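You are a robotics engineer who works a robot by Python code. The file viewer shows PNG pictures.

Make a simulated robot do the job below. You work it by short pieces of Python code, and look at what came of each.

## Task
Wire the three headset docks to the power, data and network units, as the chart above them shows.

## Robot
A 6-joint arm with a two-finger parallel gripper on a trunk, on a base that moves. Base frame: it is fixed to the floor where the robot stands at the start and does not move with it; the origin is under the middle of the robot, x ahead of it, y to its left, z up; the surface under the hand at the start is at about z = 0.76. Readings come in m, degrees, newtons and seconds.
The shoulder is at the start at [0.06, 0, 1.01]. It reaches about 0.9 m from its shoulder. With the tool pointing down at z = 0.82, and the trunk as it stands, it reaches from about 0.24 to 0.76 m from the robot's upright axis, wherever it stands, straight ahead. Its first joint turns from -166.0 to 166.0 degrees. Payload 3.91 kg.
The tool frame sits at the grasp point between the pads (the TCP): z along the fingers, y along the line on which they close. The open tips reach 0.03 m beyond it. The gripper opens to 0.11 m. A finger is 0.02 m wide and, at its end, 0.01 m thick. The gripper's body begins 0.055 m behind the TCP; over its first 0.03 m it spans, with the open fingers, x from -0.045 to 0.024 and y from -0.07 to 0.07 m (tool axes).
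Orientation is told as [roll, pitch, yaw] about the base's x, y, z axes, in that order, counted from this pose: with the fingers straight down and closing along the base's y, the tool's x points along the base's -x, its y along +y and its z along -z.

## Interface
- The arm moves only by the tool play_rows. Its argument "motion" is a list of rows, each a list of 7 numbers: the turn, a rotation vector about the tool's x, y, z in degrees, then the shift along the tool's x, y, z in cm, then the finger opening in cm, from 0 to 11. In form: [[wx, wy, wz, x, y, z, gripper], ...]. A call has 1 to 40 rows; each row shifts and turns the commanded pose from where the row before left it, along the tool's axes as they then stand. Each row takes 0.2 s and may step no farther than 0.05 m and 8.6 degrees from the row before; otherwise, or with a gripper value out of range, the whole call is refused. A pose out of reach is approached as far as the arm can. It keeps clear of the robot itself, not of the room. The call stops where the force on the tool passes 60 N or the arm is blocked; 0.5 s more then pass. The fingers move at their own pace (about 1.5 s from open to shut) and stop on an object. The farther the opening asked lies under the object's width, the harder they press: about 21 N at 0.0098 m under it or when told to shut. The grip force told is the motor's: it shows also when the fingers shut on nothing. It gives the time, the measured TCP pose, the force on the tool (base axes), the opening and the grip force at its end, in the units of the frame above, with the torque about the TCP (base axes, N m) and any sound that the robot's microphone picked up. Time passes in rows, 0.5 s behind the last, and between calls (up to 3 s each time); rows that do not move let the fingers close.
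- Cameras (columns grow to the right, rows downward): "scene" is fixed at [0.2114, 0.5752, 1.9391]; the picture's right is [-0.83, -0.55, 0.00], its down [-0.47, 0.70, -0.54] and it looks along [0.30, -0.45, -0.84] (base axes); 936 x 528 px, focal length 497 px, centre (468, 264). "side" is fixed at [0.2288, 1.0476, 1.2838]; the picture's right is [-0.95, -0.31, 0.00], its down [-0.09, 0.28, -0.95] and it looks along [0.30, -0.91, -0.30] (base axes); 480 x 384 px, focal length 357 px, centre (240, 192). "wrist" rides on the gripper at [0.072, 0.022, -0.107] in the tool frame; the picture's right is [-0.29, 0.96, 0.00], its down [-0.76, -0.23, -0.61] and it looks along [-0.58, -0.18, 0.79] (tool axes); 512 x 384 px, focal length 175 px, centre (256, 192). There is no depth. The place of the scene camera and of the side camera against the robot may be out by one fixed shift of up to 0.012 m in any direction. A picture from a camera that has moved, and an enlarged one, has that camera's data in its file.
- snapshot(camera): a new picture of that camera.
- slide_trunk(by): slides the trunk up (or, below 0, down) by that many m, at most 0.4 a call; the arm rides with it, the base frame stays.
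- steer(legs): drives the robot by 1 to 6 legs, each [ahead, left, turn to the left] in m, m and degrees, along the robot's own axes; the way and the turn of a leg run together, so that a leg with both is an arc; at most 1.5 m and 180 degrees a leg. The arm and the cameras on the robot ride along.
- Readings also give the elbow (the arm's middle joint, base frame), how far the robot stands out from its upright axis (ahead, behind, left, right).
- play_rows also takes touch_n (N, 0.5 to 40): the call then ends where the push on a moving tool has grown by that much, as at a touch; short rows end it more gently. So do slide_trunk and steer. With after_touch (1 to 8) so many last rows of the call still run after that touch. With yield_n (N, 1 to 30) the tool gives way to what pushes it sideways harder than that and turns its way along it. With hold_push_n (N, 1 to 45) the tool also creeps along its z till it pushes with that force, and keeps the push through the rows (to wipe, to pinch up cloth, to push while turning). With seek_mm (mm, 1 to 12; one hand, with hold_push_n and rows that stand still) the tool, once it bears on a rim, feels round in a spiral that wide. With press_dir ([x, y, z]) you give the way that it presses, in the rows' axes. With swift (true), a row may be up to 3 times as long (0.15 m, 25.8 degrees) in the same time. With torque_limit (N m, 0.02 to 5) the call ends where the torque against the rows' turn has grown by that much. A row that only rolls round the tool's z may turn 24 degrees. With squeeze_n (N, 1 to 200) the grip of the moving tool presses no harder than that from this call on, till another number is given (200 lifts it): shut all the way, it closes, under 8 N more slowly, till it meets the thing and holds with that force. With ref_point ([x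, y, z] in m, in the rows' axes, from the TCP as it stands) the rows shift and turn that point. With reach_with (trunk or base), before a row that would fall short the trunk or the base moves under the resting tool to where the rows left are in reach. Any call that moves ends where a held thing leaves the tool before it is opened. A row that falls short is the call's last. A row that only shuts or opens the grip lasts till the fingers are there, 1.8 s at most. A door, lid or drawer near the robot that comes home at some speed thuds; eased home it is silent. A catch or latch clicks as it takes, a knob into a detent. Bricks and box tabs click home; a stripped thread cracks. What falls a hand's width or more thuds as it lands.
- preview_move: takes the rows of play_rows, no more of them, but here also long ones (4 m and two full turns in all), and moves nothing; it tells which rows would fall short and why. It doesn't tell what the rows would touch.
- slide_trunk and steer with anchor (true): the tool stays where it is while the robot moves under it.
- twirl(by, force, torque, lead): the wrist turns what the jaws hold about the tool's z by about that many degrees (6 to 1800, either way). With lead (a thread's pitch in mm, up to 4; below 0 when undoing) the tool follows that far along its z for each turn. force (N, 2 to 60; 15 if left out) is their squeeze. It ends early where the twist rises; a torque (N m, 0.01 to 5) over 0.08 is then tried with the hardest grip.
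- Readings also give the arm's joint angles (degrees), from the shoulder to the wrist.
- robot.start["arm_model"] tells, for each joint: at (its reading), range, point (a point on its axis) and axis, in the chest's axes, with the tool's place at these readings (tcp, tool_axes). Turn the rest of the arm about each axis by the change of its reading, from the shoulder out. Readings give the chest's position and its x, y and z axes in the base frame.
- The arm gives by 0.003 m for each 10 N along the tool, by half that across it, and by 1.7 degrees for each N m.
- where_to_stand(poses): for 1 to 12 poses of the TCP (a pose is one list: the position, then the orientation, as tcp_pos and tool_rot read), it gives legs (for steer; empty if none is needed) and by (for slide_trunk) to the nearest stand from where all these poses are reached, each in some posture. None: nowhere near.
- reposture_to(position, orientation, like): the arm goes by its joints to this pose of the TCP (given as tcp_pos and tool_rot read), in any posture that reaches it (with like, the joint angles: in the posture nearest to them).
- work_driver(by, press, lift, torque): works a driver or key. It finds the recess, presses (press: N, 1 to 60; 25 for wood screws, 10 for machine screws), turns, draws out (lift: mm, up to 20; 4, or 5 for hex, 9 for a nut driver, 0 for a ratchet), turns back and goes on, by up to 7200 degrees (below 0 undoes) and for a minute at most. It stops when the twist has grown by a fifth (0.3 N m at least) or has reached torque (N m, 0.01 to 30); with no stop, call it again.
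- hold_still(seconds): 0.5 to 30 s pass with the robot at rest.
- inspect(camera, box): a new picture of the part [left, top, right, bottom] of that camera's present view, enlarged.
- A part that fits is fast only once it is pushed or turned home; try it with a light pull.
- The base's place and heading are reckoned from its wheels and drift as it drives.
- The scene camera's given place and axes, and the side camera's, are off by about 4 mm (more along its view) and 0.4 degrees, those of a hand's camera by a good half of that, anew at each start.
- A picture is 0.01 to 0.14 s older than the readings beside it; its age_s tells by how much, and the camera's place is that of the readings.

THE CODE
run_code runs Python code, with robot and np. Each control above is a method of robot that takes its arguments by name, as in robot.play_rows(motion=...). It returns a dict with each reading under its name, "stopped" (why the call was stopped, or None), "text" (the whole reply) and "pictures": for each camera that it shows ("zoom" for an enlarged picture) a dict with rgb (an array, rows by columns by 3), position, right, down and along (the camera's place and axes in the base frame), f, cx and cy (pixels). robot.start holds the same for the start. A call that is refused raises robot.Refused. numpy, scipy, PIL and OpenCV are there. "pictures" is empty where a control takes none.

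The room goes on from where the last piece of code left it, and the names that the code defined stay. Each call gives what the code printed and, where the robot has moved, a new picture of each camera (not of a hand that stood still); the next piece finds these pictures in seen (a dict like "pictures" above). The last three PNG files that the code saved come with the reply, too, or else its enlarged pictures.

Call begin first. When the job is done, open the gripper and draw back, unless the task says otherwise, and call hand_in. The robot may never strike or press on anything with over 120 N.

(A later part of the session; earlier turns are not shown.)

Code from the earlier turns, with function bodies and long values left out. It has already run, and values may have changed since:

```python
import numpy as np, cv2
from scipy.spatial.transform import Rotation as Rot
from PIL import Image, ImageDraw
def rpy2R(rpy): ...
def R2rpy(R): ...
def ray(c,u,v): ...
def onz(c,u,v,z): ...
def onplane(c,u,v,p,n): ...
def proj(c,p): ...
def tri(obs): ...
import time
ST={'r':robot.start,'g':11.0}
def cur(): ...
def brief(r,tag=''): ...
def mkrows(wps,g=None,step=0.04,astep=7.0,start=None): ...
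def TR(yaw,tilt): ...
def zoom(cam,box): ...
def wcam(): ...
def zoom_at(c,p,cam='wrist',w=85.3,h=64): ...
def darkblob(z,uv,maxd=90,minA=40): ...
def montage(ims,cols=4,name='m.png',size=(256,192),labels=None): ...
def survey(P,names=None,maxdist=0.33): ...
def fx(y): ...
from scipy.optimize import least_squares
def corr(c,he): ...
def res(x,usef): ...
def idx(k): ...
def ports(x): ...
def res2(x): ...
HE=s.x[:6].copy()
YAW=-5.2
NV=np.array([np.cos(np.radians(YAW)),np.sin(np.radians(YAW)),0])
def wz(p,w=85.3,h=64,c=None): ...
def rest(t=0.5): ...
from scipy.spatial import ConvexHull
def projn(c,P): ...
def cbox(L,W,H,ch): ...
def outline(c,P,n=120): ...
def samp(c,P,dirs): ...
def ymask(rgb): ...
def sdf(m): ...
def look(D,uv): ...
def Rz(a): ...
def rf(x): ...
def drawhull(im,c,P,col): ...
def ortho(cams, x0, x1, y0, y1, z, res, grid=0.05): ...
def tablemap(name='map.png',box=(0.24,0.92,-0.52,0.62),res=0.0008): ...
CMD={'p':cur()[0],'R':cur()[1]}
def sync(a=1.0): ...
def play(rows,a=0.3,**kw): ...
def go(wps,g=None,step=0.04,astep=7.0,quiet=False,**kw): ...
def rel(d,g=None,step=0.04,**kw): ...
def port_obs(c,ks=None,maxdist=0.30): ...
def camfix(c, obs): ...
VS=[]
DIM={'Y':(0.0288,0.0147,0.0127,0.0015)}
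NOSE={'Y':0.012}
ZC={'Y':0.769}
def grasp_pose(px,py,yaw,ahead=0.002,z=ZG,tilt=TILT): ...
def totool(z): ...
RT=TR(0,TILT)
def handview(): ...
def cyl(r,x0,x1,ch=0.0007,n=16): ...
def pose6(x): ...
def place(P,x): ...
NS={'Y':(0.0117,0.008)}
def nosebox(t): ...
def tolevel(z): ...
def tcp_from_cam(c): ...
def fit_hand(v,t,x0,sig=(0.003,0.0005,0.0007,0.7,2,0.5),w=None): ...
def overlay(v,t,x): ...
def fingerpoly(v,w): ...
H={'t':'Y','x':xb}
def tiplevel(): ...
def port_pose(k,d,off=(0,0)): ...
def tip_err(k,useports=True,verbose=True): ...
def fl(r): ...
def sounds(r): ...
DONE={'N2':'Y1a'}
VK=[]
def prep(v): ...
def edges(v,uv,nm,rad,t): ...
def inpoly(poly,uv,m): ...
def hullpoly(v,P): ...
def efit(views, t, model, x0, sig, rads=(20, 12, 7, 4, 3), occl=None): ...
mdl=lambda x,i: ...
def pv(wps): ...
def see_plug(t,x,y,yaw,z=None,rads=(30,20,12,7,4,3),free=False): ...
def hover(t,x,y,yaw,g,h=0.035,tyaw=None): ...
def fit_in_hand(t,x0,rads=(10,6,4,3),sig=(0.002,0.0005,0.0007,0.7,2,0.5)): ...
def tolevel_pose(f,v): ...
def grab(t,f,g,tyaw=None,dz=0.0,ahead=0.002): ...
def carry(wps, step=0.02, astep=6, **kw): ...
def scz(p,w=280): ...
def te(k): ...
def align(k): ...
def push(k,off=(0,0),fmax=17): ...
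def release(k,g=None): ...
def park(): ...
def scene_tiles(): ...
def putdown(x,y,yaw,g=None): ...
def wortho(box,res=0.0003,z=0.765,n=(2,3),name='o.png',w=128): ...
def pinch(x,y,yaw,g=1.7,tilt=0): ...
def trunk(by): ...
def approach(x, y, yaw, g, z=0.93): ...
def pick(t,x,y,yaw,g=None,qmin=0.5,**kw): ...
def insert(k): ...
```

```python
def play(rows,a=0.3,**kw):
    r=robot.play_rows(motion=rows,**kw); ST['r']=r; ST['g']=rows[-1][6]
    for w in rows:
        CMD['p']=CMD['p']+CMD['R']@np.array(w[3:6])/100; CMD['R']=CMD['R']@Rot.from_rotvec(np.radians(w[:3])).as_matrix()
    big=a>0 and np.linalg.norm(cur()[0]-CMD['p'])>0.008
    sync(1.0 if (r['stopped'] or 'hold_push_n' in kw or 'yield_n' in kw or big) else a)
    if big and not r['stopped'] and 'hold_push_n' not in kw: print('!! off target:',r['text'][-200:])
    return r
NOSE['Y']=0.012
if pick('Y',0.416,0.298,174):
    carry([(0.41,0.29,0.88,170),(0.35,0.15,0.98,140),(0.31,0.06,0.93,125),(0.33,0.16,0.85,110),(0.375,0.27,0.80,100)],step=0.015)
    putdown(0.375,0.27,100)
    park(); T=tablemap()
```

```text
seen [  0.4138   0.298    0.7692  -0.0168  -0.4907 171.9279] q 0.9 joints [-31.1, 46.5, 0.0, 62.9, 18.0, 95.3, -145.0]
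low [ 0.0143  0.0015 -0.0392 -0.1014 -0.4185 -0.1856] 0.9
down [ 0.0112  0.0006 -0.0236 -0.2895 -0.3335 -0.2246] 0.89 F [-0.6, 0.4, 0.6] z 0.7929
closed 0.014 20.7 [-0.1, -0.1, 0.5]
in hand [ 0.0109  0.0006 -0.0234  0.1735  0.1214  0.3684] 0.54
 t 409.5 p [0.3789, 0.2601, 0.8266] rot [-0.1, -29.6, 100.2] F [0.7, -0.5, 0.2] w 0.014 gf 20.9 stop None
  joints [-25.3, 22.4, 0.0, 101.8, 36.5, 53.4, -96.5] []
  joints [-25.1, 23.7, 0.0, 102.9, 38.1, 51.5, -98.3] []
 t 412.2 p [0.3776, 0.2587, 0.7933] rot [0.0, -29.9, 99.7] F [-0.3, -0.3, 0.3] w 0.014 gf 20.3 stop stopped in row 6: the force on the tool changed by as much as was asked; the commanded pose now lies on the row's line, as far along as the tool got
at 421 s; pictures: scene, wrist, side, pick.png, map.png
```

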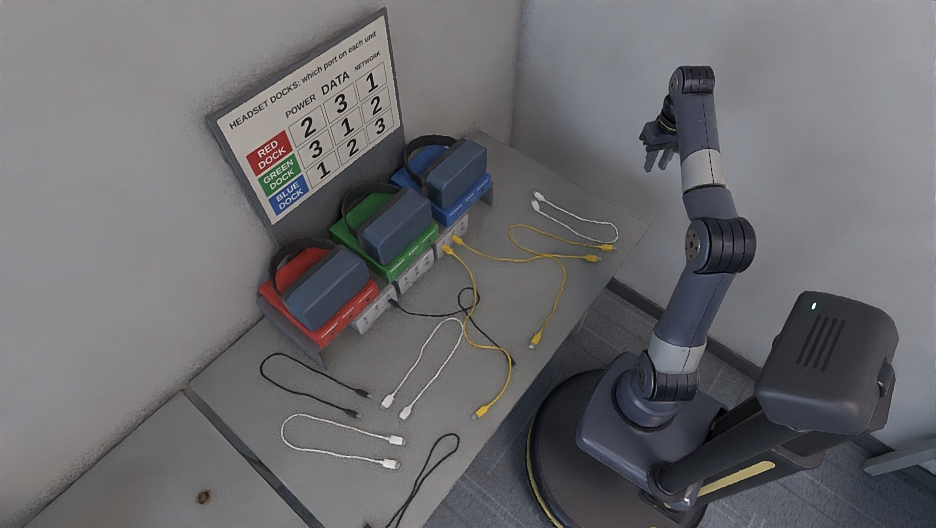

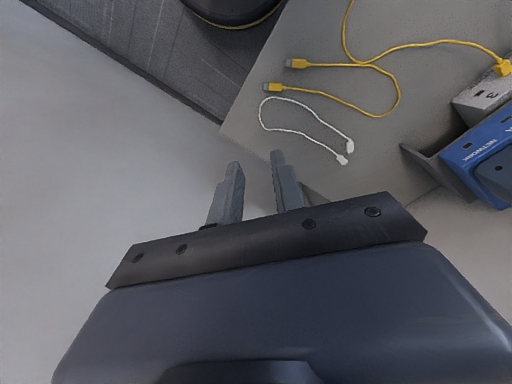

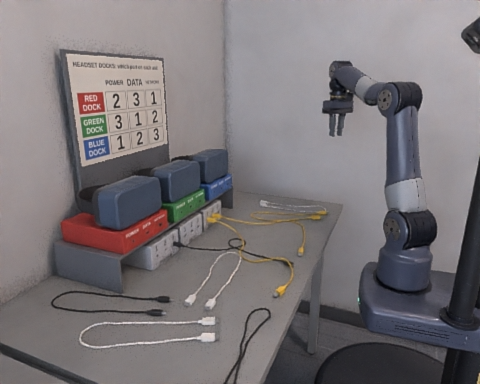

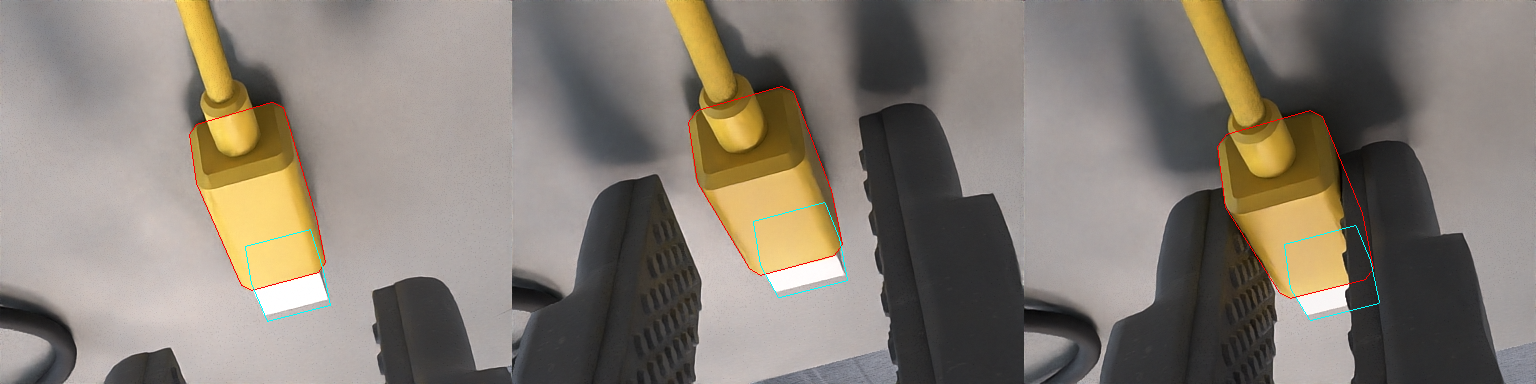

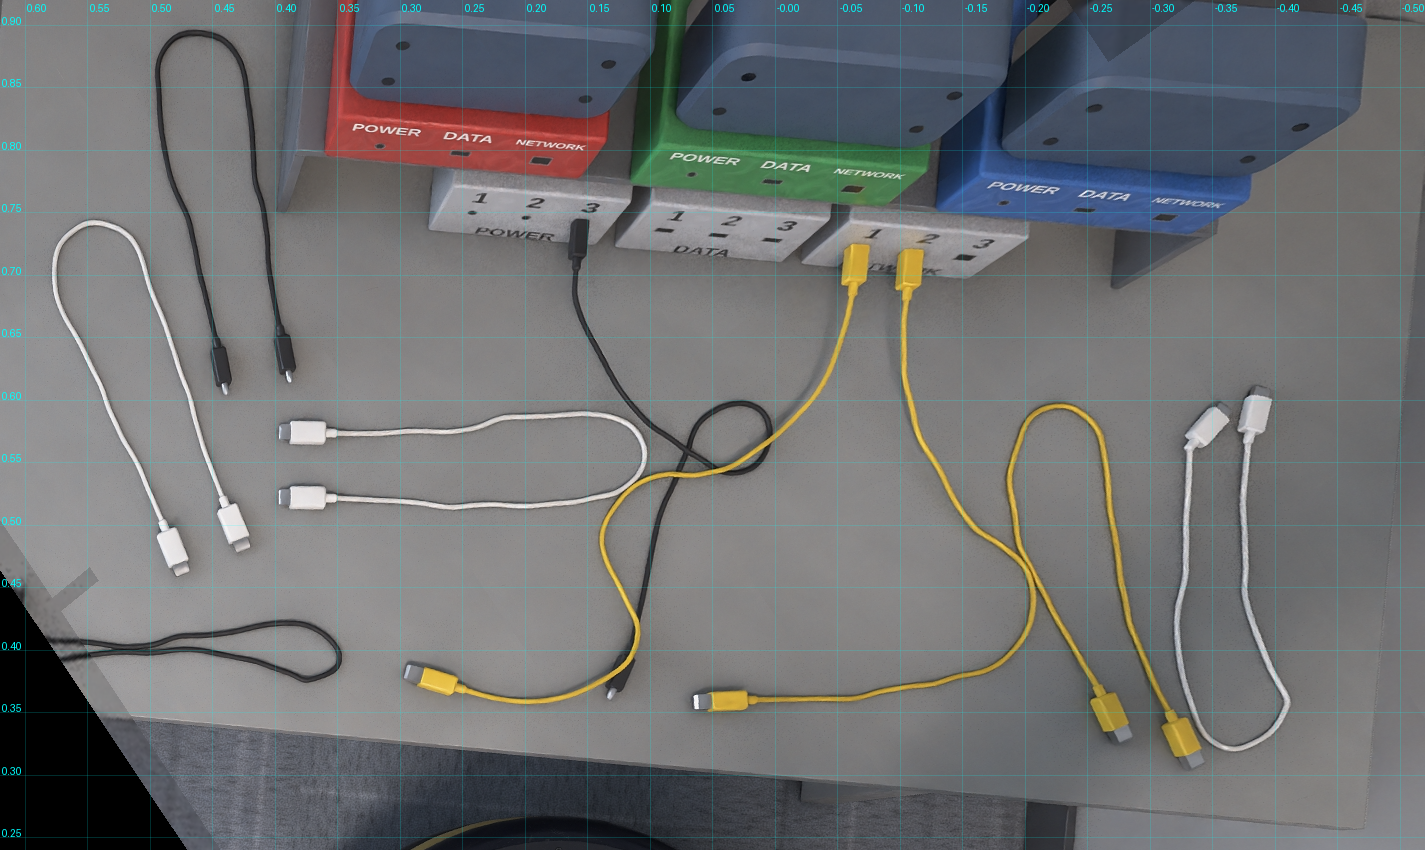

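```python
VW=[]
Wa=np.array([0.574,0.373,0.766]);Wb=np.array([0.522,0.373,0.766])
approach(0.53,0.37,0,9,z=0.9)
for pose in [([0.545,0.37,0.85],TR(5,20)),([0.55,0.36,0.85],TR(90,25)),([0.54,0.385,0.84],TR(-75,28))]:
    if pose[1][1,0]>0.5: go([([0.54,0.38,0.88],TR(10,20))],quiet=True)
    print(pv([pose])); r=go([pose],g=10); rest(); c=corr(wcam(),HE)
    for i,p in enumerate((Wa,Wb)): VW.append((corr(zoom_at(c,p),HE),i))
mdl=lambda x,i:((x[0],x[1],x[2],x[3]),[x[5+3*(i%2)]+x[11+3*(i//2)],x[6+3*(i%2)]+x[12+3*(i//2)],x[4]+x[13+3*(i//2)],0,0,x[7+3*(i%2)]])
x,q=efit([v for v,_ in VW],'W',mdl,[0.028,0.016,0.009,0.0015,0.767,Wa[0],Wa[1],90,Wb[0],Wb[1],90]+[0]*9,[0.003,0.003,0.003,0.0005,0.003,0.005,0.005,10,0.005,0.005,10]+[0.0006]*9,rads=(30,20,12,7,4,3))
print(x,q); WF=x
ims=[]
for i,(v,_) in enumerate(VW):
    dm,ps=mdl(x,i); im=Image.fromarray(v['rgb']); drawhull(im,v,place(cbox(*dm),ps),(255,0,0)); drawhull(im,v,place(cbox(0.010,0.012,0.0045,0.0001)+[dm[0]/2+0.005,0,0],ps),(0,255,255)); ims.append(im)
montage(ims,cols=3,size=(512,384))
```

```text
every row is in reach
 t 427.2 p [0.5449, 0.3694, 0.8514] rot [0.1, -19.9, 4.9] F [0.0, 1.2, 0.3] w 0.1003 gf 0.1 stop None
every row is in reach
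 t 430.6 p [0.5493, 0.3596, 0.85] rot [0.1, -24.9, 90.4] F [0.6, -1.4, 0.1] w 0.1003 gf 0.0 stop None
every row is in reach
 t 436.9 p [0.5395, 0.3877, 0.839] rot [-0.3, -28.0, -75.0] F [0.1, -0.3, 1.0] w 0.1003 gf 0.0 stop None
[ 0.0277  0.0166  0.0092  0.0013  0.7688  0.5728  0.3733 89.5077  0.5215  0.3734 89.3505 -0.0005  0.002   0.0001 -0.0003 -0.0007  0.0004  0.0008
 -0.0013 -0.0004] 0.7555555555555555
at 437 s; pictures: scene, wrist, side, m.png
```

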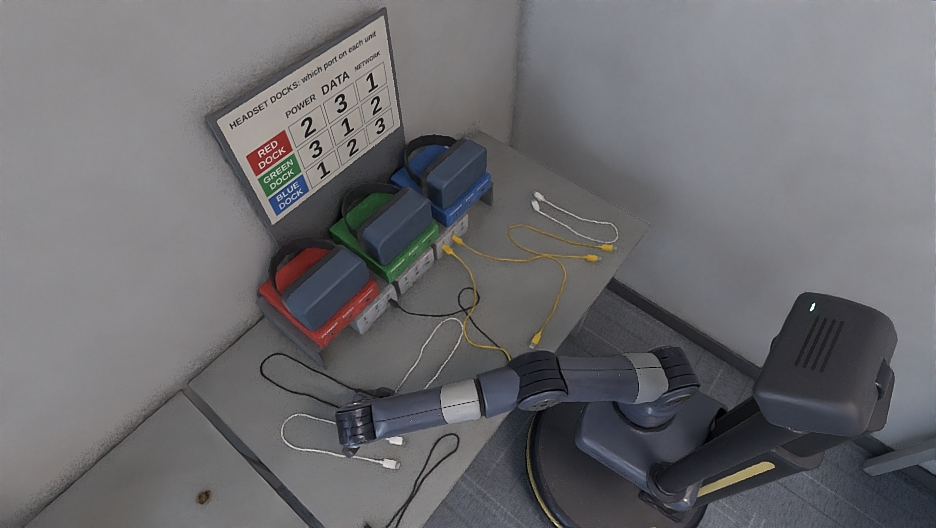

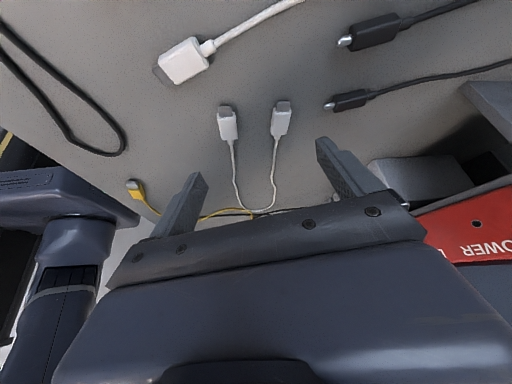

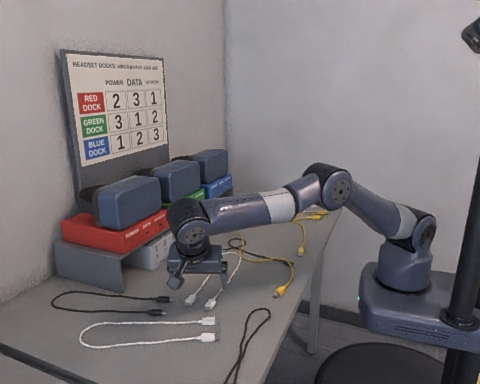

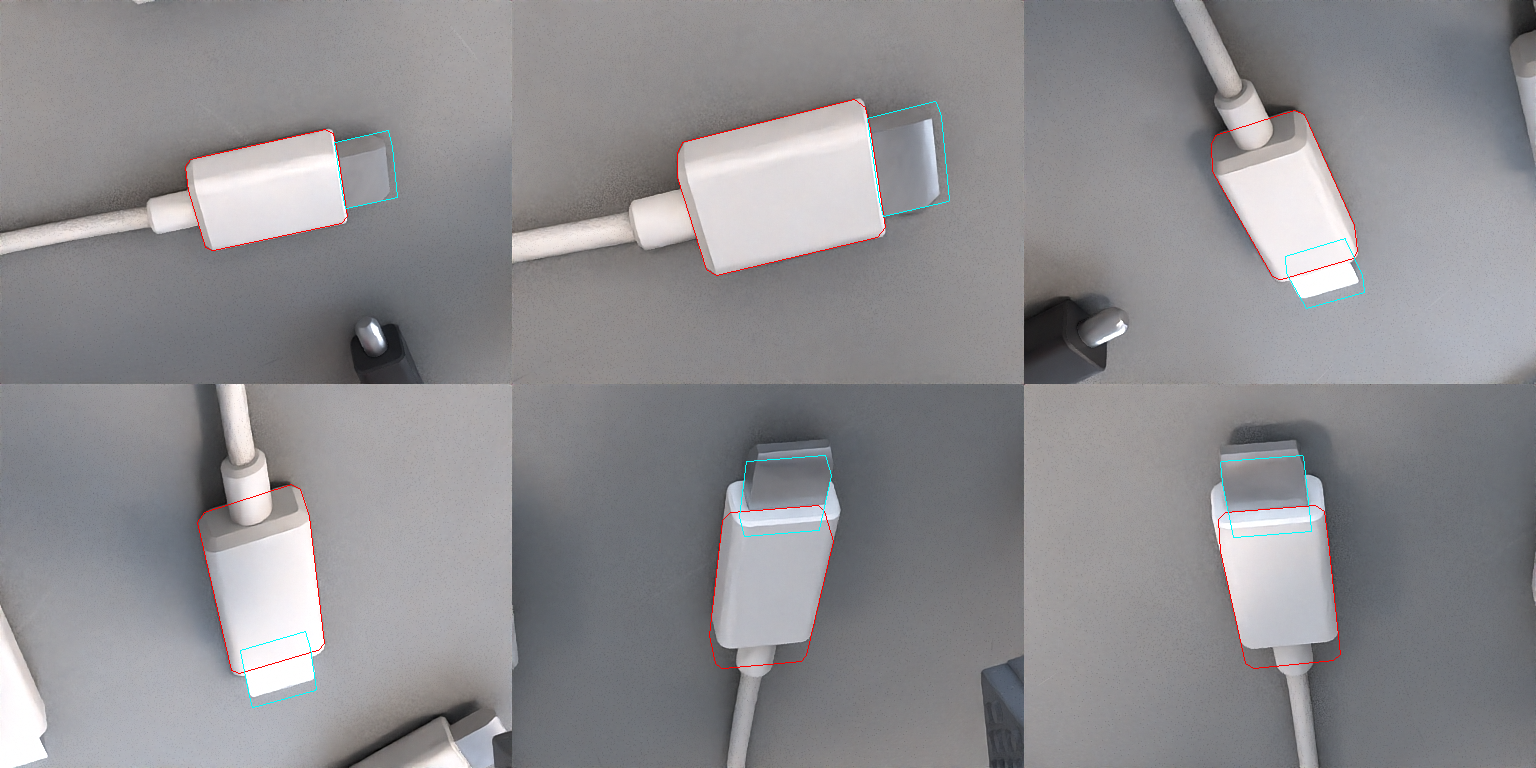

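```python
x,q=efit([v for v,_ in VW],'W',mdl,[0.028,0.0166,0.009,0.0014,0.7662,0.5728,0.3765,89.5,0.5215,0.3765,89.4]+[0]*9,[0.001,0.003,0.003,0.0003,0.003,0.005,0.005,10,0.005,0.005,10]+[0.0006]*9,rads=(12,7,4,3))
print(x,q); WF=x
ims=[]
for i,(v,_) in enumerate(VW):
    dm,ps=mdl(x,i); im=Image.fromarray(v['rgb']); drawhull(im,v,place(cbox(*dm),ps),(255,0,0)); drawhull(im,v,place(cbox(0.009,0.012,0.0045,0.0001)+[dm[0]/2+0.0045,0,0],ps),(0,255,255)); ims.append(im)
montage(ims,cols=3,size=(512,384))
```

```text
[ 0.0283  0.0168  0.0093  0.0012  0.7663  0.574   0.3749 89.3806  0.5218  0.375  89.3754  0.0005  0.0002 -0.0001 -0.0008 -0.0003  0.0003  0.0003
  0.0001 -0.0002] 0.7666666666666667
at 437 s; pictures: m.png
```

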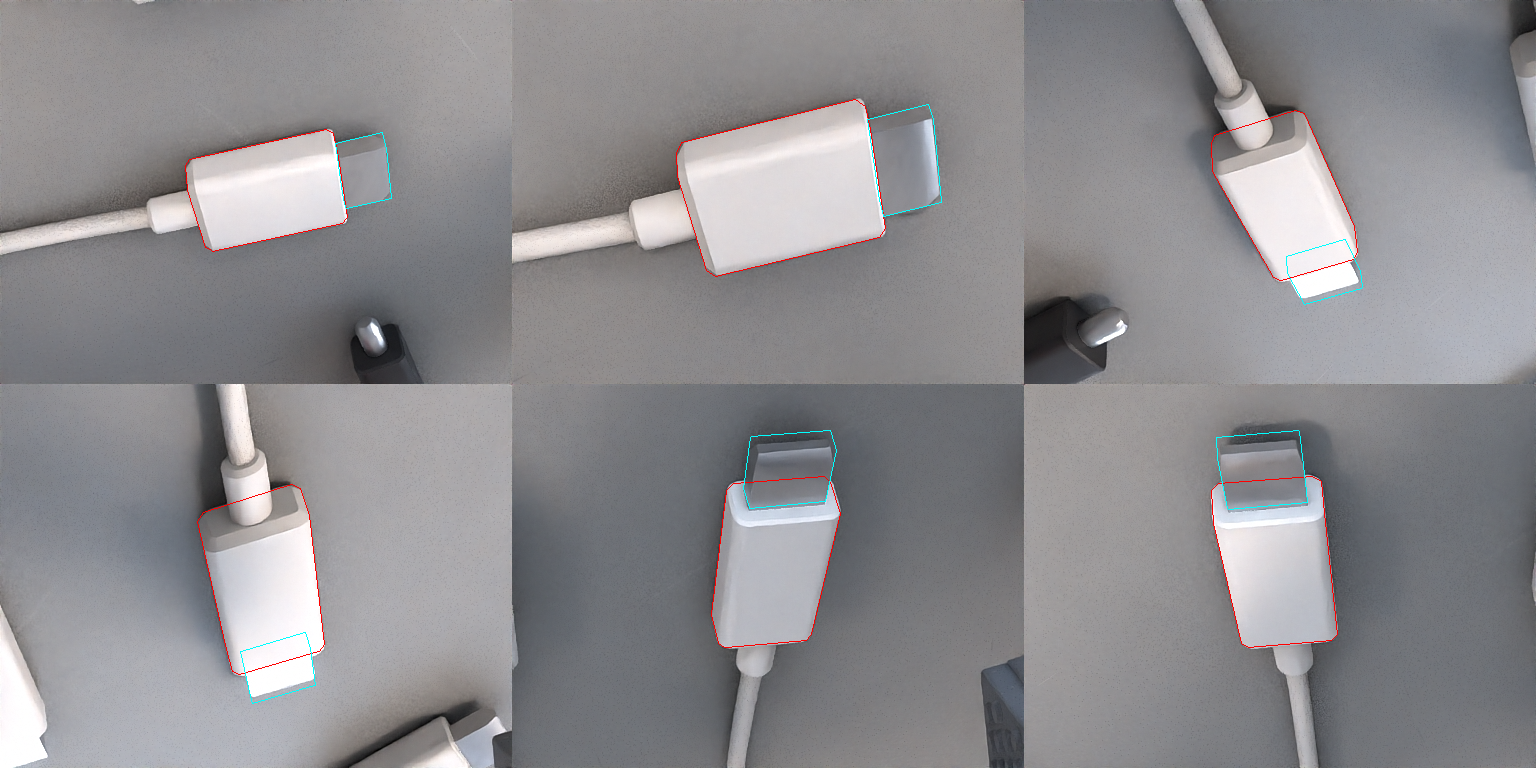

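```python
DIM['W']=(0.0281,0.0166,0.0091,0.0012); NOSE['W']=0.009; ZC['W']=0.7663; NS['W']=(0.012,0.0045)
rel([0,0,0.06],quiet=True)
if pick('W',0.574,0.375,89.4,dz=-0.001):
    carry([(0.574,0.375,0.84,85),(0.60,0.30,0.90,30),(0.60,0.15,0.91,-25),(0.55,0.02,0.88,-45),(0.58,0.015,0.84,-15),(0.625,0.026,0.825,-5.2)],step=0.015)
    im=align('D3'); im.save('a.png')
```

```text
seen [ 0.5722  0.3806  0.766  -0.3834  0.4023 88.8549] q 0.55 joints [-26.9, 49.3, 0.0, 57.1, 30.4, 62.1, -74.2]
low [ 0.0125 -0.0014 -0.0402  0.4848 -0.5082  1.246 ] 0.57
down [ 0.0119 -0.0005 -0.0255 -1.4082 -0.2733 -3.4536] 0.4 F [0.3, 0.8, 1.1] z 0.7909
closed 0.0161 21.2 [0.2, -0.9, 2.1]
in hand [ 0.0105  0.     -0.0247  0.144  -0.3042  0.1429] 0.33
 t 460.0 p [0.6132, 0.0274, 0.8483] rot [0.0, -29.9, -5.3] F [-0.1, -0.2, 0.6] w 0.0161 gf 20.8 stop None
  joints [-4.5, 31.1, 0.0, 84.2, -8.4, 35.3, 15.4] []
in hand [ 0.0056  0.0002 -0.024   0.2399 -2.8432  0.6546] 0.49 change mm [-5.   0.2  0.7]
 at [-14.6   1.1  -0.4] 4
at 463 s; pictures: scene, wrist, side, pick.png, a.png
```

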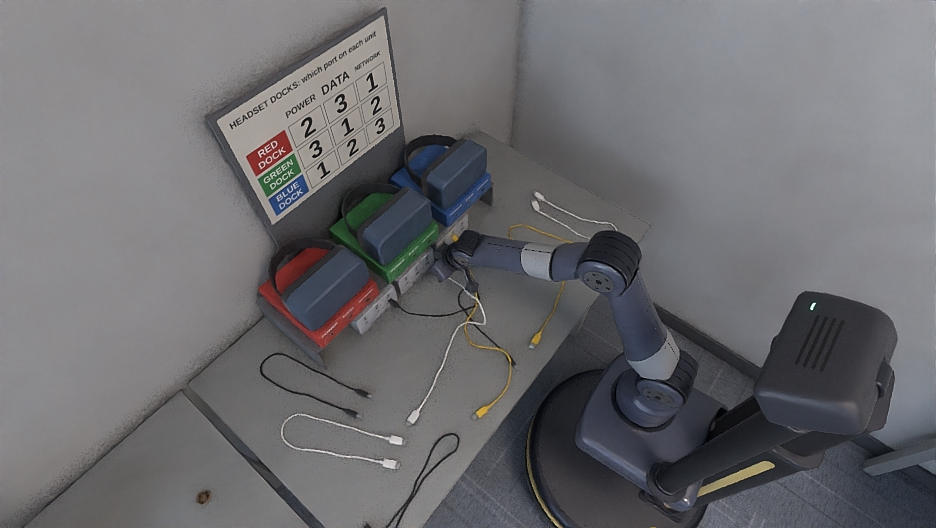

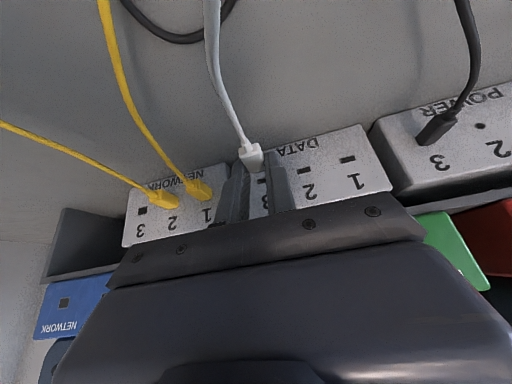

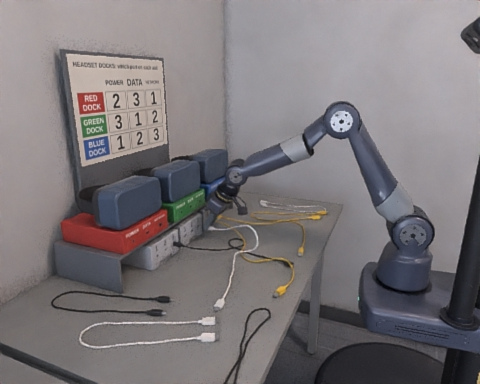

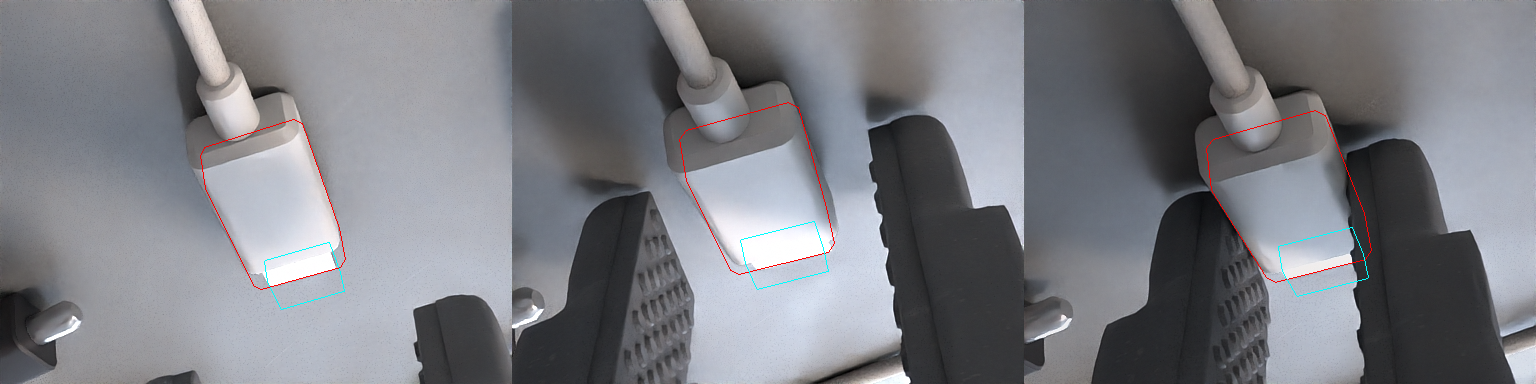

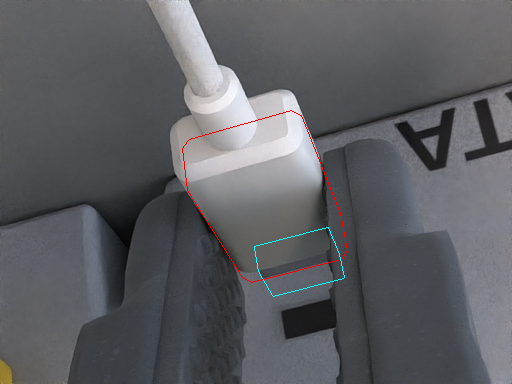

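```python
x,q,v=fit_in_hand('W',[0.006,0.0004,-0.0245,0,0,0]); print(x,q); H['x']=x; i0=overlay(v,'W',x)
rel(-0.03*NV,step=0.01,quiet=True)
p=CMD['p'].copy(); p[2]=0.7905
go([(p,CMD['R'])],step=0.004,touch_n=3,quiet=True)
play([[0,0,0,0,0,0,2.6]]); rel([0,0,0.012],step=0.01,quiet=True); rest()
c0=p+Rz(YAW)@x[:3]
f,q,v=see_plug('W',c0[0],c0[1],YAW,rads=(14,8,4,3)); print(c0,f,q)
montage([i0,overlay(v,'W',f)],cols=2,size=(640,480))
```

```text
[ 0.0049  0.0003 -0.0236  0.0963 -2.3731  0.5703] 0.5416666666666666
 t 466.5 p [0.6343, 0.026, 0.7915] rot [0.0, -29.9, -5.3] F [-0.8, 0.1, -0.3] w 0.0161 gf 21.5 stop stopped in row 9: the force on the tool changed by as much as was asked; the commanded pose now lies on the row's line, as far along as the tool got
[0.6396 0.0256 0.7669] [ 0.6422  0.0254  0.7662 -0.0212  0.0478 -6.1142] 0.23333333333333334
at 468 s; pictures: scene, wrist, side, m.png
```

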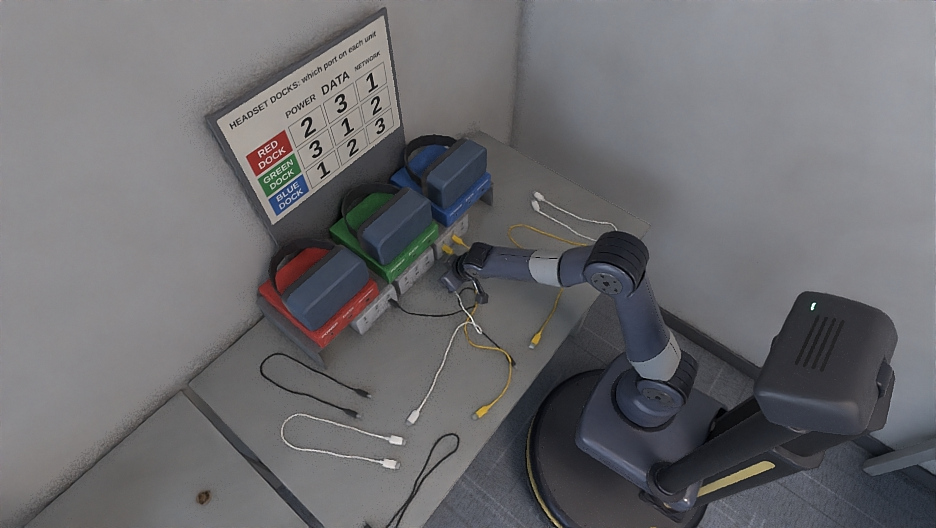

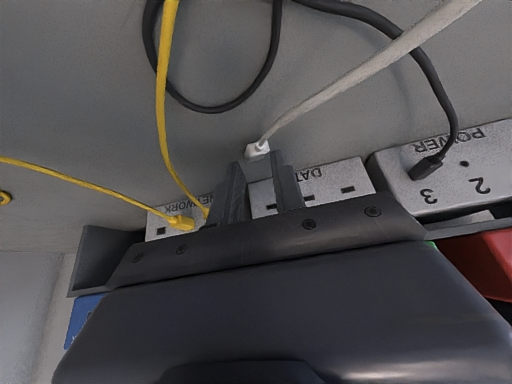

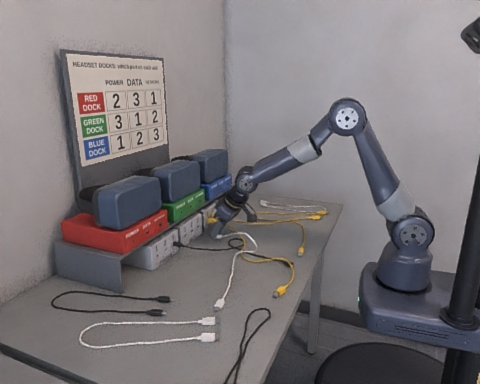

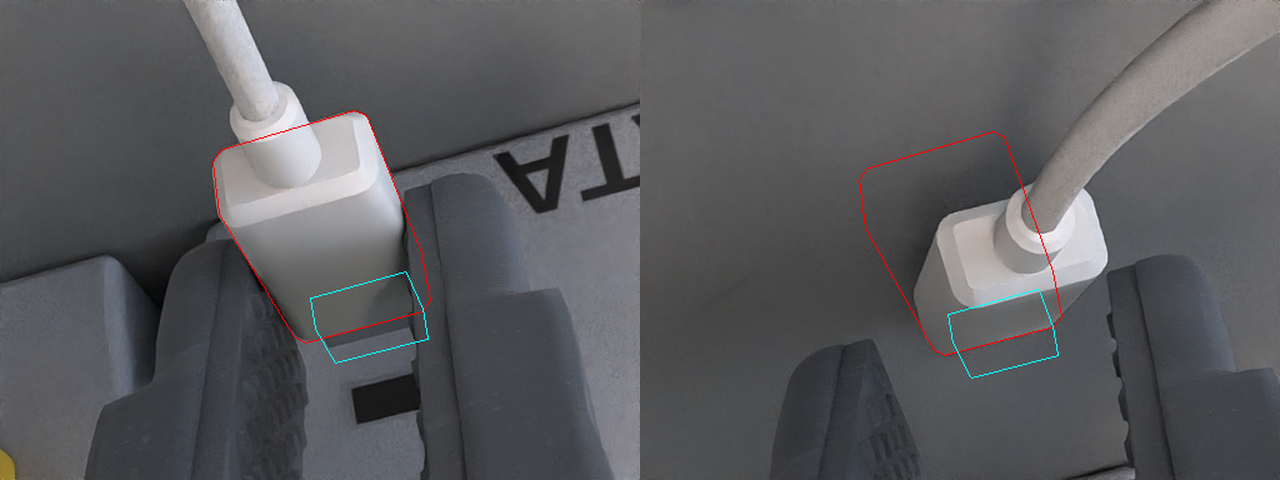

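```python
def poly_edges(P):
    h=ConvexHull(P); eq=h.equations; E={}
    for i,s in enumerate(h.simplices):
        for j in range(3):
            n=h.neighbors[i][j]
            if n>i and eq[i,:3]@eq[n,:3]<0.9999:
                a,b=[s[m] for m in range(3) if m!=j]; E[(a,b)]=(eq[i],eq[n])
    A=np.array([P[a] for a,b in E]);Bq=np.array([P[b] for a,b in E]); F1=np.array([f[0] for f in E.values()]);F2=np.array([f[1] for f in E.values()])
    return A,Bq,F1,F2,eq
def parts(t):
    L=DIM[t][0]; body=cbox(*DIM[t]); boot=cyl(0.003,-L/2-0.009,-L/2,ch=0.0007,n=24)
    if t=='K': nose=cyl(0.00275,-L/2-NOSE[t],-L/2,ch=0.001,n=24)*[-1,1,1]
    else:
        w,h=NS[t]; nose=np.array([[x,sy*(w/2-c),sz*(h/2-c)] for x,c in ((L/2,0),(L/2+NOSE[t]-0.0015,0),(L/2+NOSE[t],0.001)) for sy in(-1,1) for sz in(-1,1)])
    return [(body,1.0,True),(boot,0.8,False),(nose,0.5,False)]
MOD={t:[(poly_edges(P),w,inner) for P,w,inner in parts(t)] for t in 'YKW'}
def model_pts(v,t,ps,ds=0.0012):
    tt,R=pose6(ps); o=R.T@(v['position']-tt); out=[]
    for m,((A,Bq,F1,F2,eq),w,inner) in enumerate(MOD[t]):
        f1=F1[:,:3]@o+F1[:,3]>0; f2=F2[:,:3]@o+F2[:,3]>0
        sil=f1^f2; inn=f1&f2&inner
        if inner: inn&=(np.abs(F1[:,0])>0.5)|(np.abs(F2[:,0])>0.5)
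        for i in np.where(sil|inn)[0]:
            Ln=np.linalg.norm(Bq[i]-A[i]); n=max(1,int(Ln/ds))
            for s in (np.arange(n)+0.5)/n: out.append([*(A[i]+(Bq[i]-A[i])*s),*((Bq[i]-A[i])/Ln),w*(1 if sil[i] else 0.4)*min(1,Ln/n/ds),m,sil[i]])
    out=np.array(out); P=out[:,:3]; vis=np.ones(len(P),bool)
    hulls=[M[0][4] for M in MOD[t]]
    for m,eq in enumerate(hulls):
        d=o-P; den=d@eq[:,:3].T; num=-(P@eq[:,:3].T+eq[:,3]+0.0001)
        with np.errstate(divide='ignore',invalid='ignore'): tq=num/den
        lo=np.where(den<0,tq,-1e9).max(1); hi=np.where(den>0,tq,1e9).min(1)
        vis&=~((np.maximum(lo,0)<hi)&(out[:,7]!=m))
    return out[vis]
def gradimg(v):
    if '_g' not in v:
        f=prep(v); v['_g']=(cv2.Sobel(f,cv2.CV_32F,1,0)/8,cv2.Sobel(f,cv2.CV_32F,0,1)/8)
    return v['_g']
def mproj(v,M,ps):
    tt,R=pose6(ps); P=M[:,:3]@R.T+tt; uv=projn(v,P); d=projn(v,P+1e-4*M[:,3:6]@R.T)-uv
    d/=np.linalg.norm(d,axis=1,keepdims=True)+1e-12; return uv,np.c_[-d[:,1],d[:,0]]
def gprof(v,uv,nm,s):
    gx,gy=gradimg(v); Q=(uv[:,None,:]+nm[:,None,:]*s[None,:,None]-0.5).astype(np.float32)
    a=cv2.remap(gx,Q[...,0],Q[...,1],cv2.INTER_LINEAR); b=cv2.remap(gy,Q[...,0],Q[...,1],cv2.INTER_LINEAR)
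    n=np.linalg.norm(a*nm[:,None,0:1]+b*nm[:,None,1:2],axis=2); tg=np.linalg.norm(-a*nm[:,None,1:2]+b*nm[:,None,0:1],axis=2)
    return np.maximum(n-1.5*tg,0)/1.73
def wfit1(views,t,xs,x0,sig,rads,occl):
    x=np.array(xs,float)
    for rad in rads:
        s=np.arange(-rad,rad+0.1,0.5); T=[]
        for v in views:
            M=model_pts(v,t,x); uv,nm=mproj(v,M,x); g=gprof(v,uv,nm,s)
            sc=np.sqrt(g)*np.exp(-0.5*(s/(rad*0.9))**2); j=sc.argmax(1); w=M[:,6]*np.clip(g[np.arange(len(j)),j]/0.02,0,1)
            if occl: w=w*~inpoly(occl(v),uv,3)
            T.append((M,uv+nm*s[j][:,None],nm,w))
        fs=max(1.0,rad/4)
        def f(x):
            e=np.concatenate([((mproj(v,M,x)[0]-q)*nm).sum(1) for v,(M,q,nm,w) in zip(views,T)]); w=np.concatenate([a[3] for a in T])
            return np.r_[np.sqrt(w)*np.sign(e)*fs*np.sqrt(np.log1p((e/fs)**2)),(x-x0)/sig*2]
        x=least_squares(f,x,x_scale=[.001]*3+[1]*3,max_nfev=8).x
    num=den=0
    for v in views:
        M=model_pts(v,t,x); uv,nm=mproj(v,M,x); g=gprof(v,uv,nm,np.arange(-4,4.1,1.0)); w=M[:,6]
        if occl: w=w*~inpoly(occl(v),uv,3)
        gc=g[:,3:6].max(1); num+=(w*np.clip(gc/0.025,0,1)*(gc>0.7*g.max(1))).sum(); den+=w.sum()
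    return x,num/den
def wfit(views,t,x0,sig,n=10,rads=(16,9,5,3,2),occl=None,spread=None):
    x0=np.array(x0,float); sig=np.array(sig,float); rng=np.random.default_rng(0); best=None
    sp=sig*0.5 if spread is None else np.array(spread)
    for i in range(n):
        c=x0 if (best is None or i<n*0.6) else best[0]
        xs=c+(rng.normal(size=6)*sp*(1 if i<n*0.6 else 0.5) if i else 0); x,q=wfit1(views,t,xs,x0,sig,rads,occl)
        sc=q-0.004*np.sum(((x-x0)/sig)**2)
        if best is None or sc>best[2]: best=(x,q,sc)
    return best[0],best[1]
def overlay(v,t,x):
    im=Image.fromarray(v['rgb']); d=ImageDraw.Draw(im); M=model_pts(v,t,x,0.0006); uv,_=mproj(v,M,x)
    for (a,b),m in zip(uv,M): d.ellipse([a-1,b-1,a+0.5,b+0.5],fill=(255,0,0) if m[7]==0 and m[8] else (0,200,255))
    return im
va=v
rel([0,0,0.04],g=6,quiet=True); go([([0.615,0.03,0.85],TR(-40,20))],quiet=True); rest()
c=corr(wcam(),HE); vb=corr(corr(zoom_at(c,[0.64,0.026,0.772]),HE),camfix(c,port_obs(c)))
t0=time.time()
f,q=wfit([va,vb],'W',[0.640,0.028,0.772,0,18,-25],[0.006,0.006,0.004,10,12,15],n=24); print(f,q,time.time()-t0)
sd=zoom('side',[180,205,260,269])
montage([overlay(va,'W',f),overlay(vb,'W',f),sd['rgb']],cols=3,size=(512,384))
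```

```text
[  0.6385   0.0301   0.774  -10.9565  22.3303 -26.5606] 0.3584844560872056 6.148495674133301
at 471 s; pictures: scene, wrist, side, m.png
```

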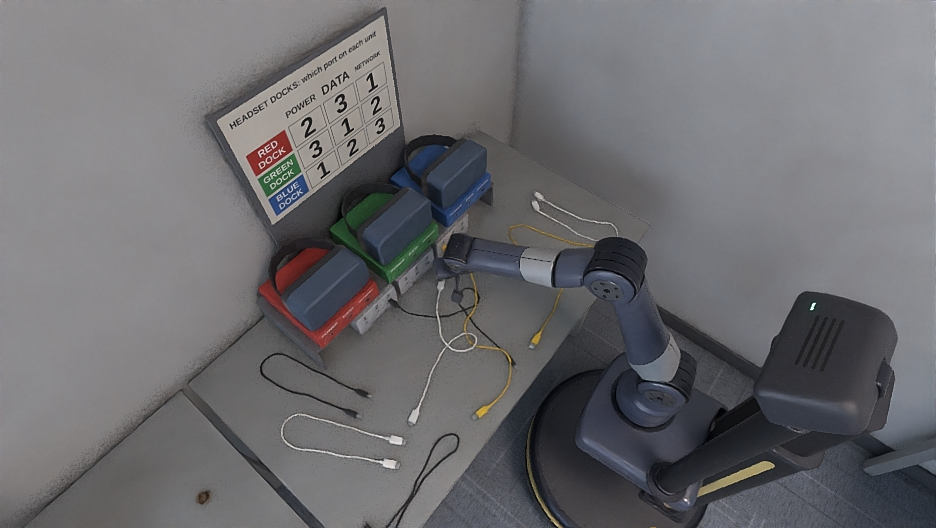

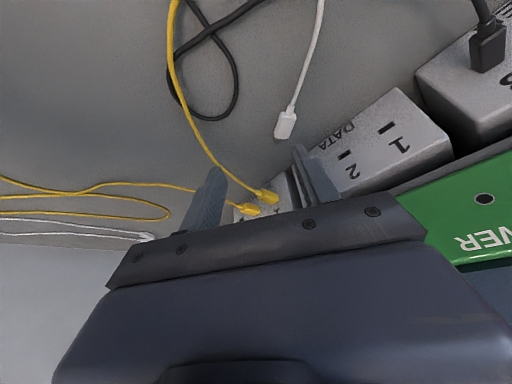

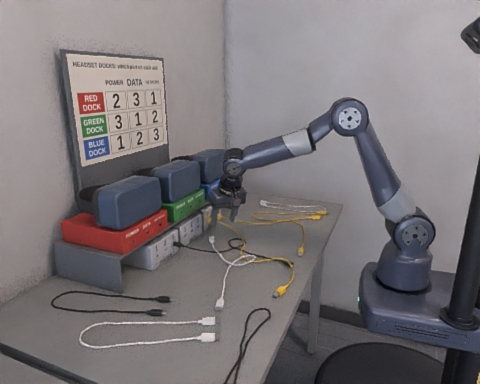

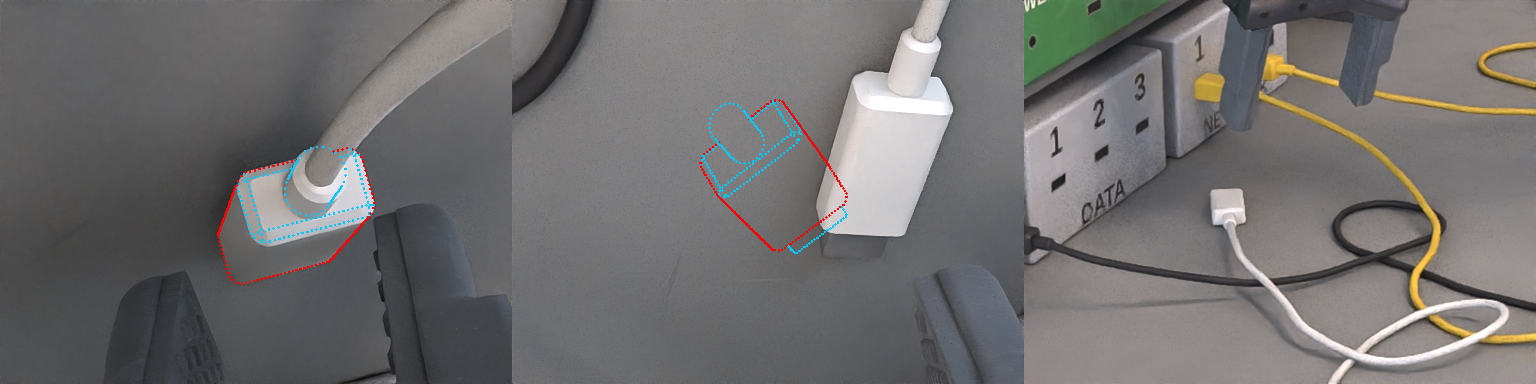

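```python
def see_plug(t,x,y,yaw,z=None,rads=None,free=False,n=12,s=0.004,sy=8,rev=False):
    z=ZC[t] if z is None else z
    c=corr(wcam(),HE); v=corr(zoom_at(c,[x,y,z]),HE)
    sig=[s*1.5,s*1.5,0.002 if free else 0.0006,10 if free else 1.5,8 if free else 1.2,sy*1.5]
    f,q=wfit([v],t,[x,y,z,0,0,yaw],sig,n=n,spread=[s,s,sig[2]/3,sig[3]/3,sig[4]/3,sy/2])
    return f,q,v
c0=onz(vb,372,165,0.768); print(c0)
f,q,v=see_plug('W',c0[0],c0[1],-72); print(f,q)
f2,q2=wfit([v],'W',f,[0.004,0.004,0.002,10,8,10],n=6); print(f2,q2)
# test on stored views of other colours
tests=[]
for vv,t,x0 in ((VK[4][0],'K',[0.402,-0.132,0.7683,0,0,135]),(VS[0][0],'Y',[0.623,-0.016,0.769,0,0,0]),(VW[2][0],'W',[0.574,0.380,0.7663,0,0,85]),(VW[4][0],'W',[0.574,0.371,0.7663,0,0,85])):
    ff,qq=wfit([vv],t,x0,[0.006,0.006,0.0006,1.5,1.2,12],n=12,spread=[0.004,0.004,0.0002,0.5,0.4,4]); print(t,ff,qq); tests.append(overlay(vv,t,ff))
montage([overlay(v,'W',f),overlay(v,'W',f2)]+tests,cols=3,size=(512,384))
```

```text
[0.6571 0.0393 0.768 ]
[  0.6568   0.0392   0.7671   0.1338  -0.9519 -65.7013] 0.7393907150840953
[  0.6554   0.04     0.769   -0.1395  -0.2484 -64.9511] 0.7745347533229632
K [  0.3994  -0.1348   0.7685  -0.8907  -1.2157 140.2741] 0.7946767843209972
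Y [ 0.6198 -0.0181  0.7693 -0.3853 -0.032  -3.9487] 0.8052953237173411
W [ 0.5734  0.3809  0.7665  0.1828 -0.4695 89.5163] 0.43006952587309744
W [ 0.5742  0.375   0.7665 -0.2697  0.3554 89.2543] 0.7554029066389202
at 471 s; pictures: m.png
```

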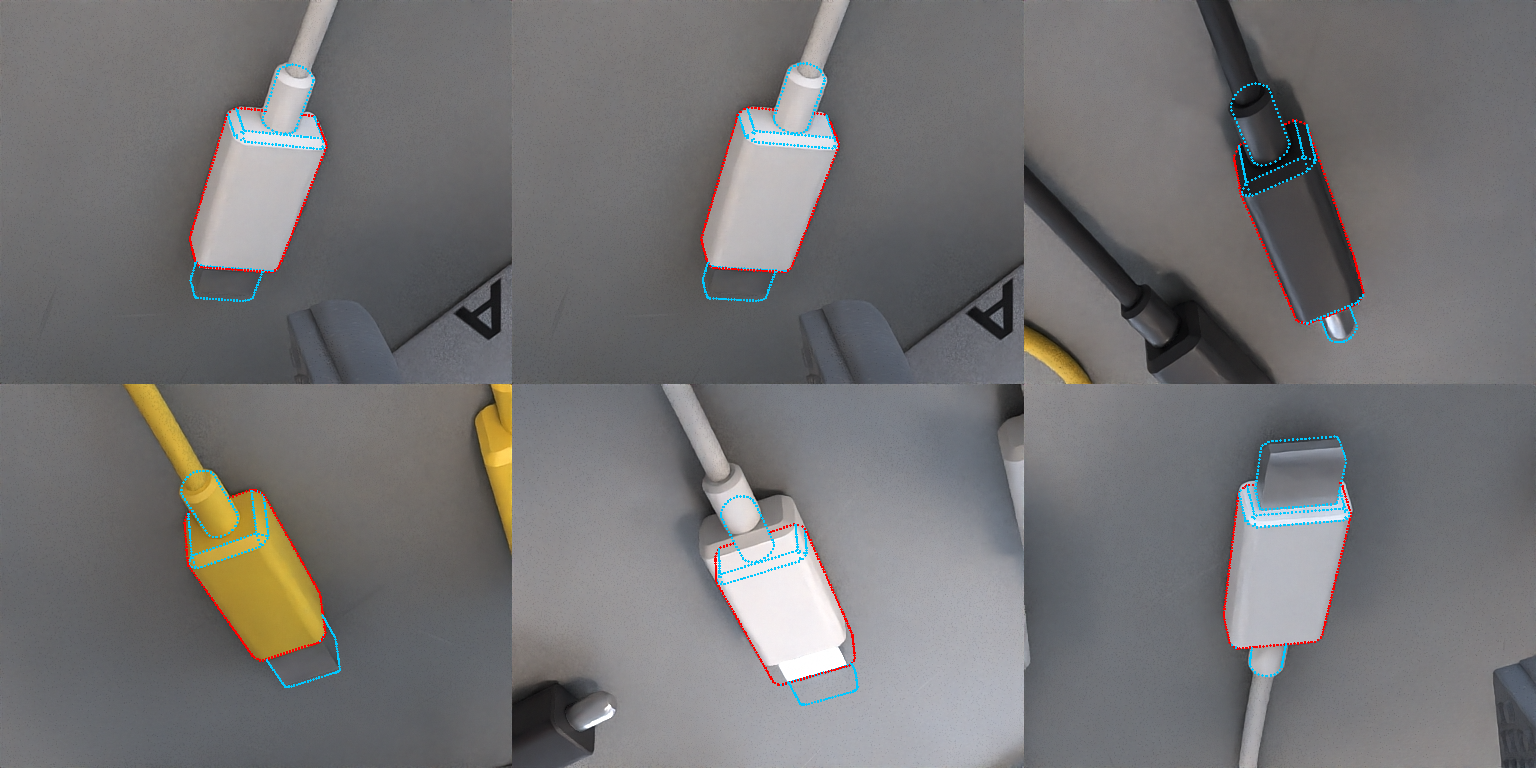

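```python
def wfit(views,t,x0,sig,n=10,rads=(16,9,5,3,2),occl=None,spread=None,scan=(0,-3,3,-6,6,-9,9)):
    x0=np.array(x0,float); sig=np.array(sig,float); rng=np.random.default_rng(0); best=None
    sp=sig*0.5 if spread is None else np.array(spread); ax=np.r_[Rz(x0[5])[:,0],0,0,0]*0.001
    def tr(xs,rr):
        nonlocal best
        x,q=wfit1(views,t,xs,x0,sig,rr,occl); sc=q-0.004*np.sum(((x-x0)/sig)**2)
        if best is None or sc>best[2]: best=(x,q,sc)
    for s in scan: tr(x0+ax*s,rads)
    for i in range(n):
        if best[1]>0.72 and i>=2: break
        tr((x0 if i%2 else best[0])+rng.normal(size=6)*sp*(1 if i%2 else 0.5),rads)
    b=best[0].copy()
    for s in (-5.5,-2,2,5.5): tr(b+ax*s,rads[1:])
    return best[0],best[1]
def fit_in_hand(t,x0,sig=(0.003,0.0005,0.0008,0.7,2,0.5)):
    v=handview(); w=ST['r']['gripper_width']; poly=fingerpoly(v,w)
    x,q=wfit([v],t,x0,sig,n=4,rads=(9,5,3,2),occl=lambda v:poly,scan=(0,-2,2))
    return x,q,v
def hover(t,x,y,yaw,g,h=0.035,tyaw=None):
    p,R=grasp_pose(x,y,yaw if tyaw is None else tyaw,z=0.7915)
    go([(p+[0,0,h],R)],g=g,quiet=True); rest()
    f,q,v=see_plug(t,x,y,yaw); print('seen',f,'q',round(q,2),'joints',ST['r']['joint angles'])
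    return f,q,overlay(v,t,f)
def grab(t,f,g,tyaw=None,dz=None,ahead=0.002,rev=False):
    ims=[]; dz=(-0.001 if t=='W' else 0) if dz is None else dz
    yaw=(f[5]+(180 if rev else 0)) if tyaw is None else tyaw
    p,R=grasp_pose(f[0],f[1],yaw,z=0.7915+dz,ahead=ahead)
    go([(p+[0,0,0.016],R)],g=g,step=0.015,quiet=True); rest()
    f2,q,v=see_plug(t,f[0],f[1],f[5],z=f[2],s=0.002,sy=3,n=4); l=tolevel_pose(f2,v); print('low',l,round(q,2))
    if q<0.45: f2=f
    Rl=CMD['R']@RT.T; d=Rl@np.array([l[0]-(0.0145-ahead),l[1]-0.0004,0]) if q>0.45 else np.zeros(3)
    if np.linalg.norm(d)>0.006: print('large correction',d); d*=0.006/np.linalg.norm(d)
    tgt=CMD['p']+d; tgt[2]=p[2]
    go([(np.r_[tgt[:2],p[2]+0.014],R),(tgt,R)],step=0.004,touch_n=4,quiet=True); rest()
    f3,q,v=see_plug(t,f2[0],f2[1],f2[5],z=f2[2],s=0.002,sy=3,n=4); l=tolevel_pose(f3,v); print('down',l,round(q,2),'F',ST['r']['force'],'z',cur()[0][2]); ims.append(overlay(v,t,f3))
    r=play([[0,0,0,0,0,0,0]],squeeze_n=200); r=rest(); print('closed',r['gripper_width'],r['grip_force'],r['force'])
    x0=np.array([l[0],0.0004,l[2],0,0,180 if rev else 0]); x,q,v=fit_in_hand(t,x0); print('in hand',x,round(q,2)); ims.append(overlay(v,t,x))
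    H.update(t=t,x=x,ref=v,q=q)
    return ims
def pick(t,x,y,yaw,g=None,qmin=0.55,rev=False,tyaw=None,**kw):
    g=g or round(DIM[t][1]*100+1.3,1); ty=tyaw if tyaw is not None else yaw+(180 if rev else 0)
    if not approach(x,y,ty,g): return None
    f,q,im=hover(t,x,y,yaw,g,tyaw=ty); ims=[im]; ok=False
    if q>qmin and abs(f[5]-yaw)<18: ims+=grab(t,f,g,rev=rev,tyaw=tyaw,**kw); ok=abs(ST['r']['gripper_width']-DIM[t][1])<0.002
    montage(ims,cols=3,size=(512,384),name='pick.png'); return ok
f,q,im=hover('W',0.6565,0.039,-65,3.6,tyaw=-45)
ims=[im]
if q>0.55: ims+=grab('W',f,3.6,tyaw=-45)
montage(ims,cols=3,size=(512,384),name='pick.png')
```

```text
seen [  0.657    0.0386   0.7674  -0.4977  -1.2272 -65.2623] q 0.63 joints [-13.2, 42.6, 0.0, 69.4, -31.0, 55.0, 73.1]
low [  0.0113   0.0014  -0.0388  -0.016   -1.0092 -20.438 ] 0.67
down [  0.0123  -0.0003  -0.023    0.0931  -0.9862 -19.8523] 0.68 F [-0.1, -0.1, 2.1] z 0.7913
closed 0.0158 20.8 [0.3, 0.6, 1.5]
in hand [ 0.0147  0.0008 -0.0222 -0.1209 -0.1986  0.2123] 0.56
at 477 s; pictures: scene, wrist, side, pick.png
```

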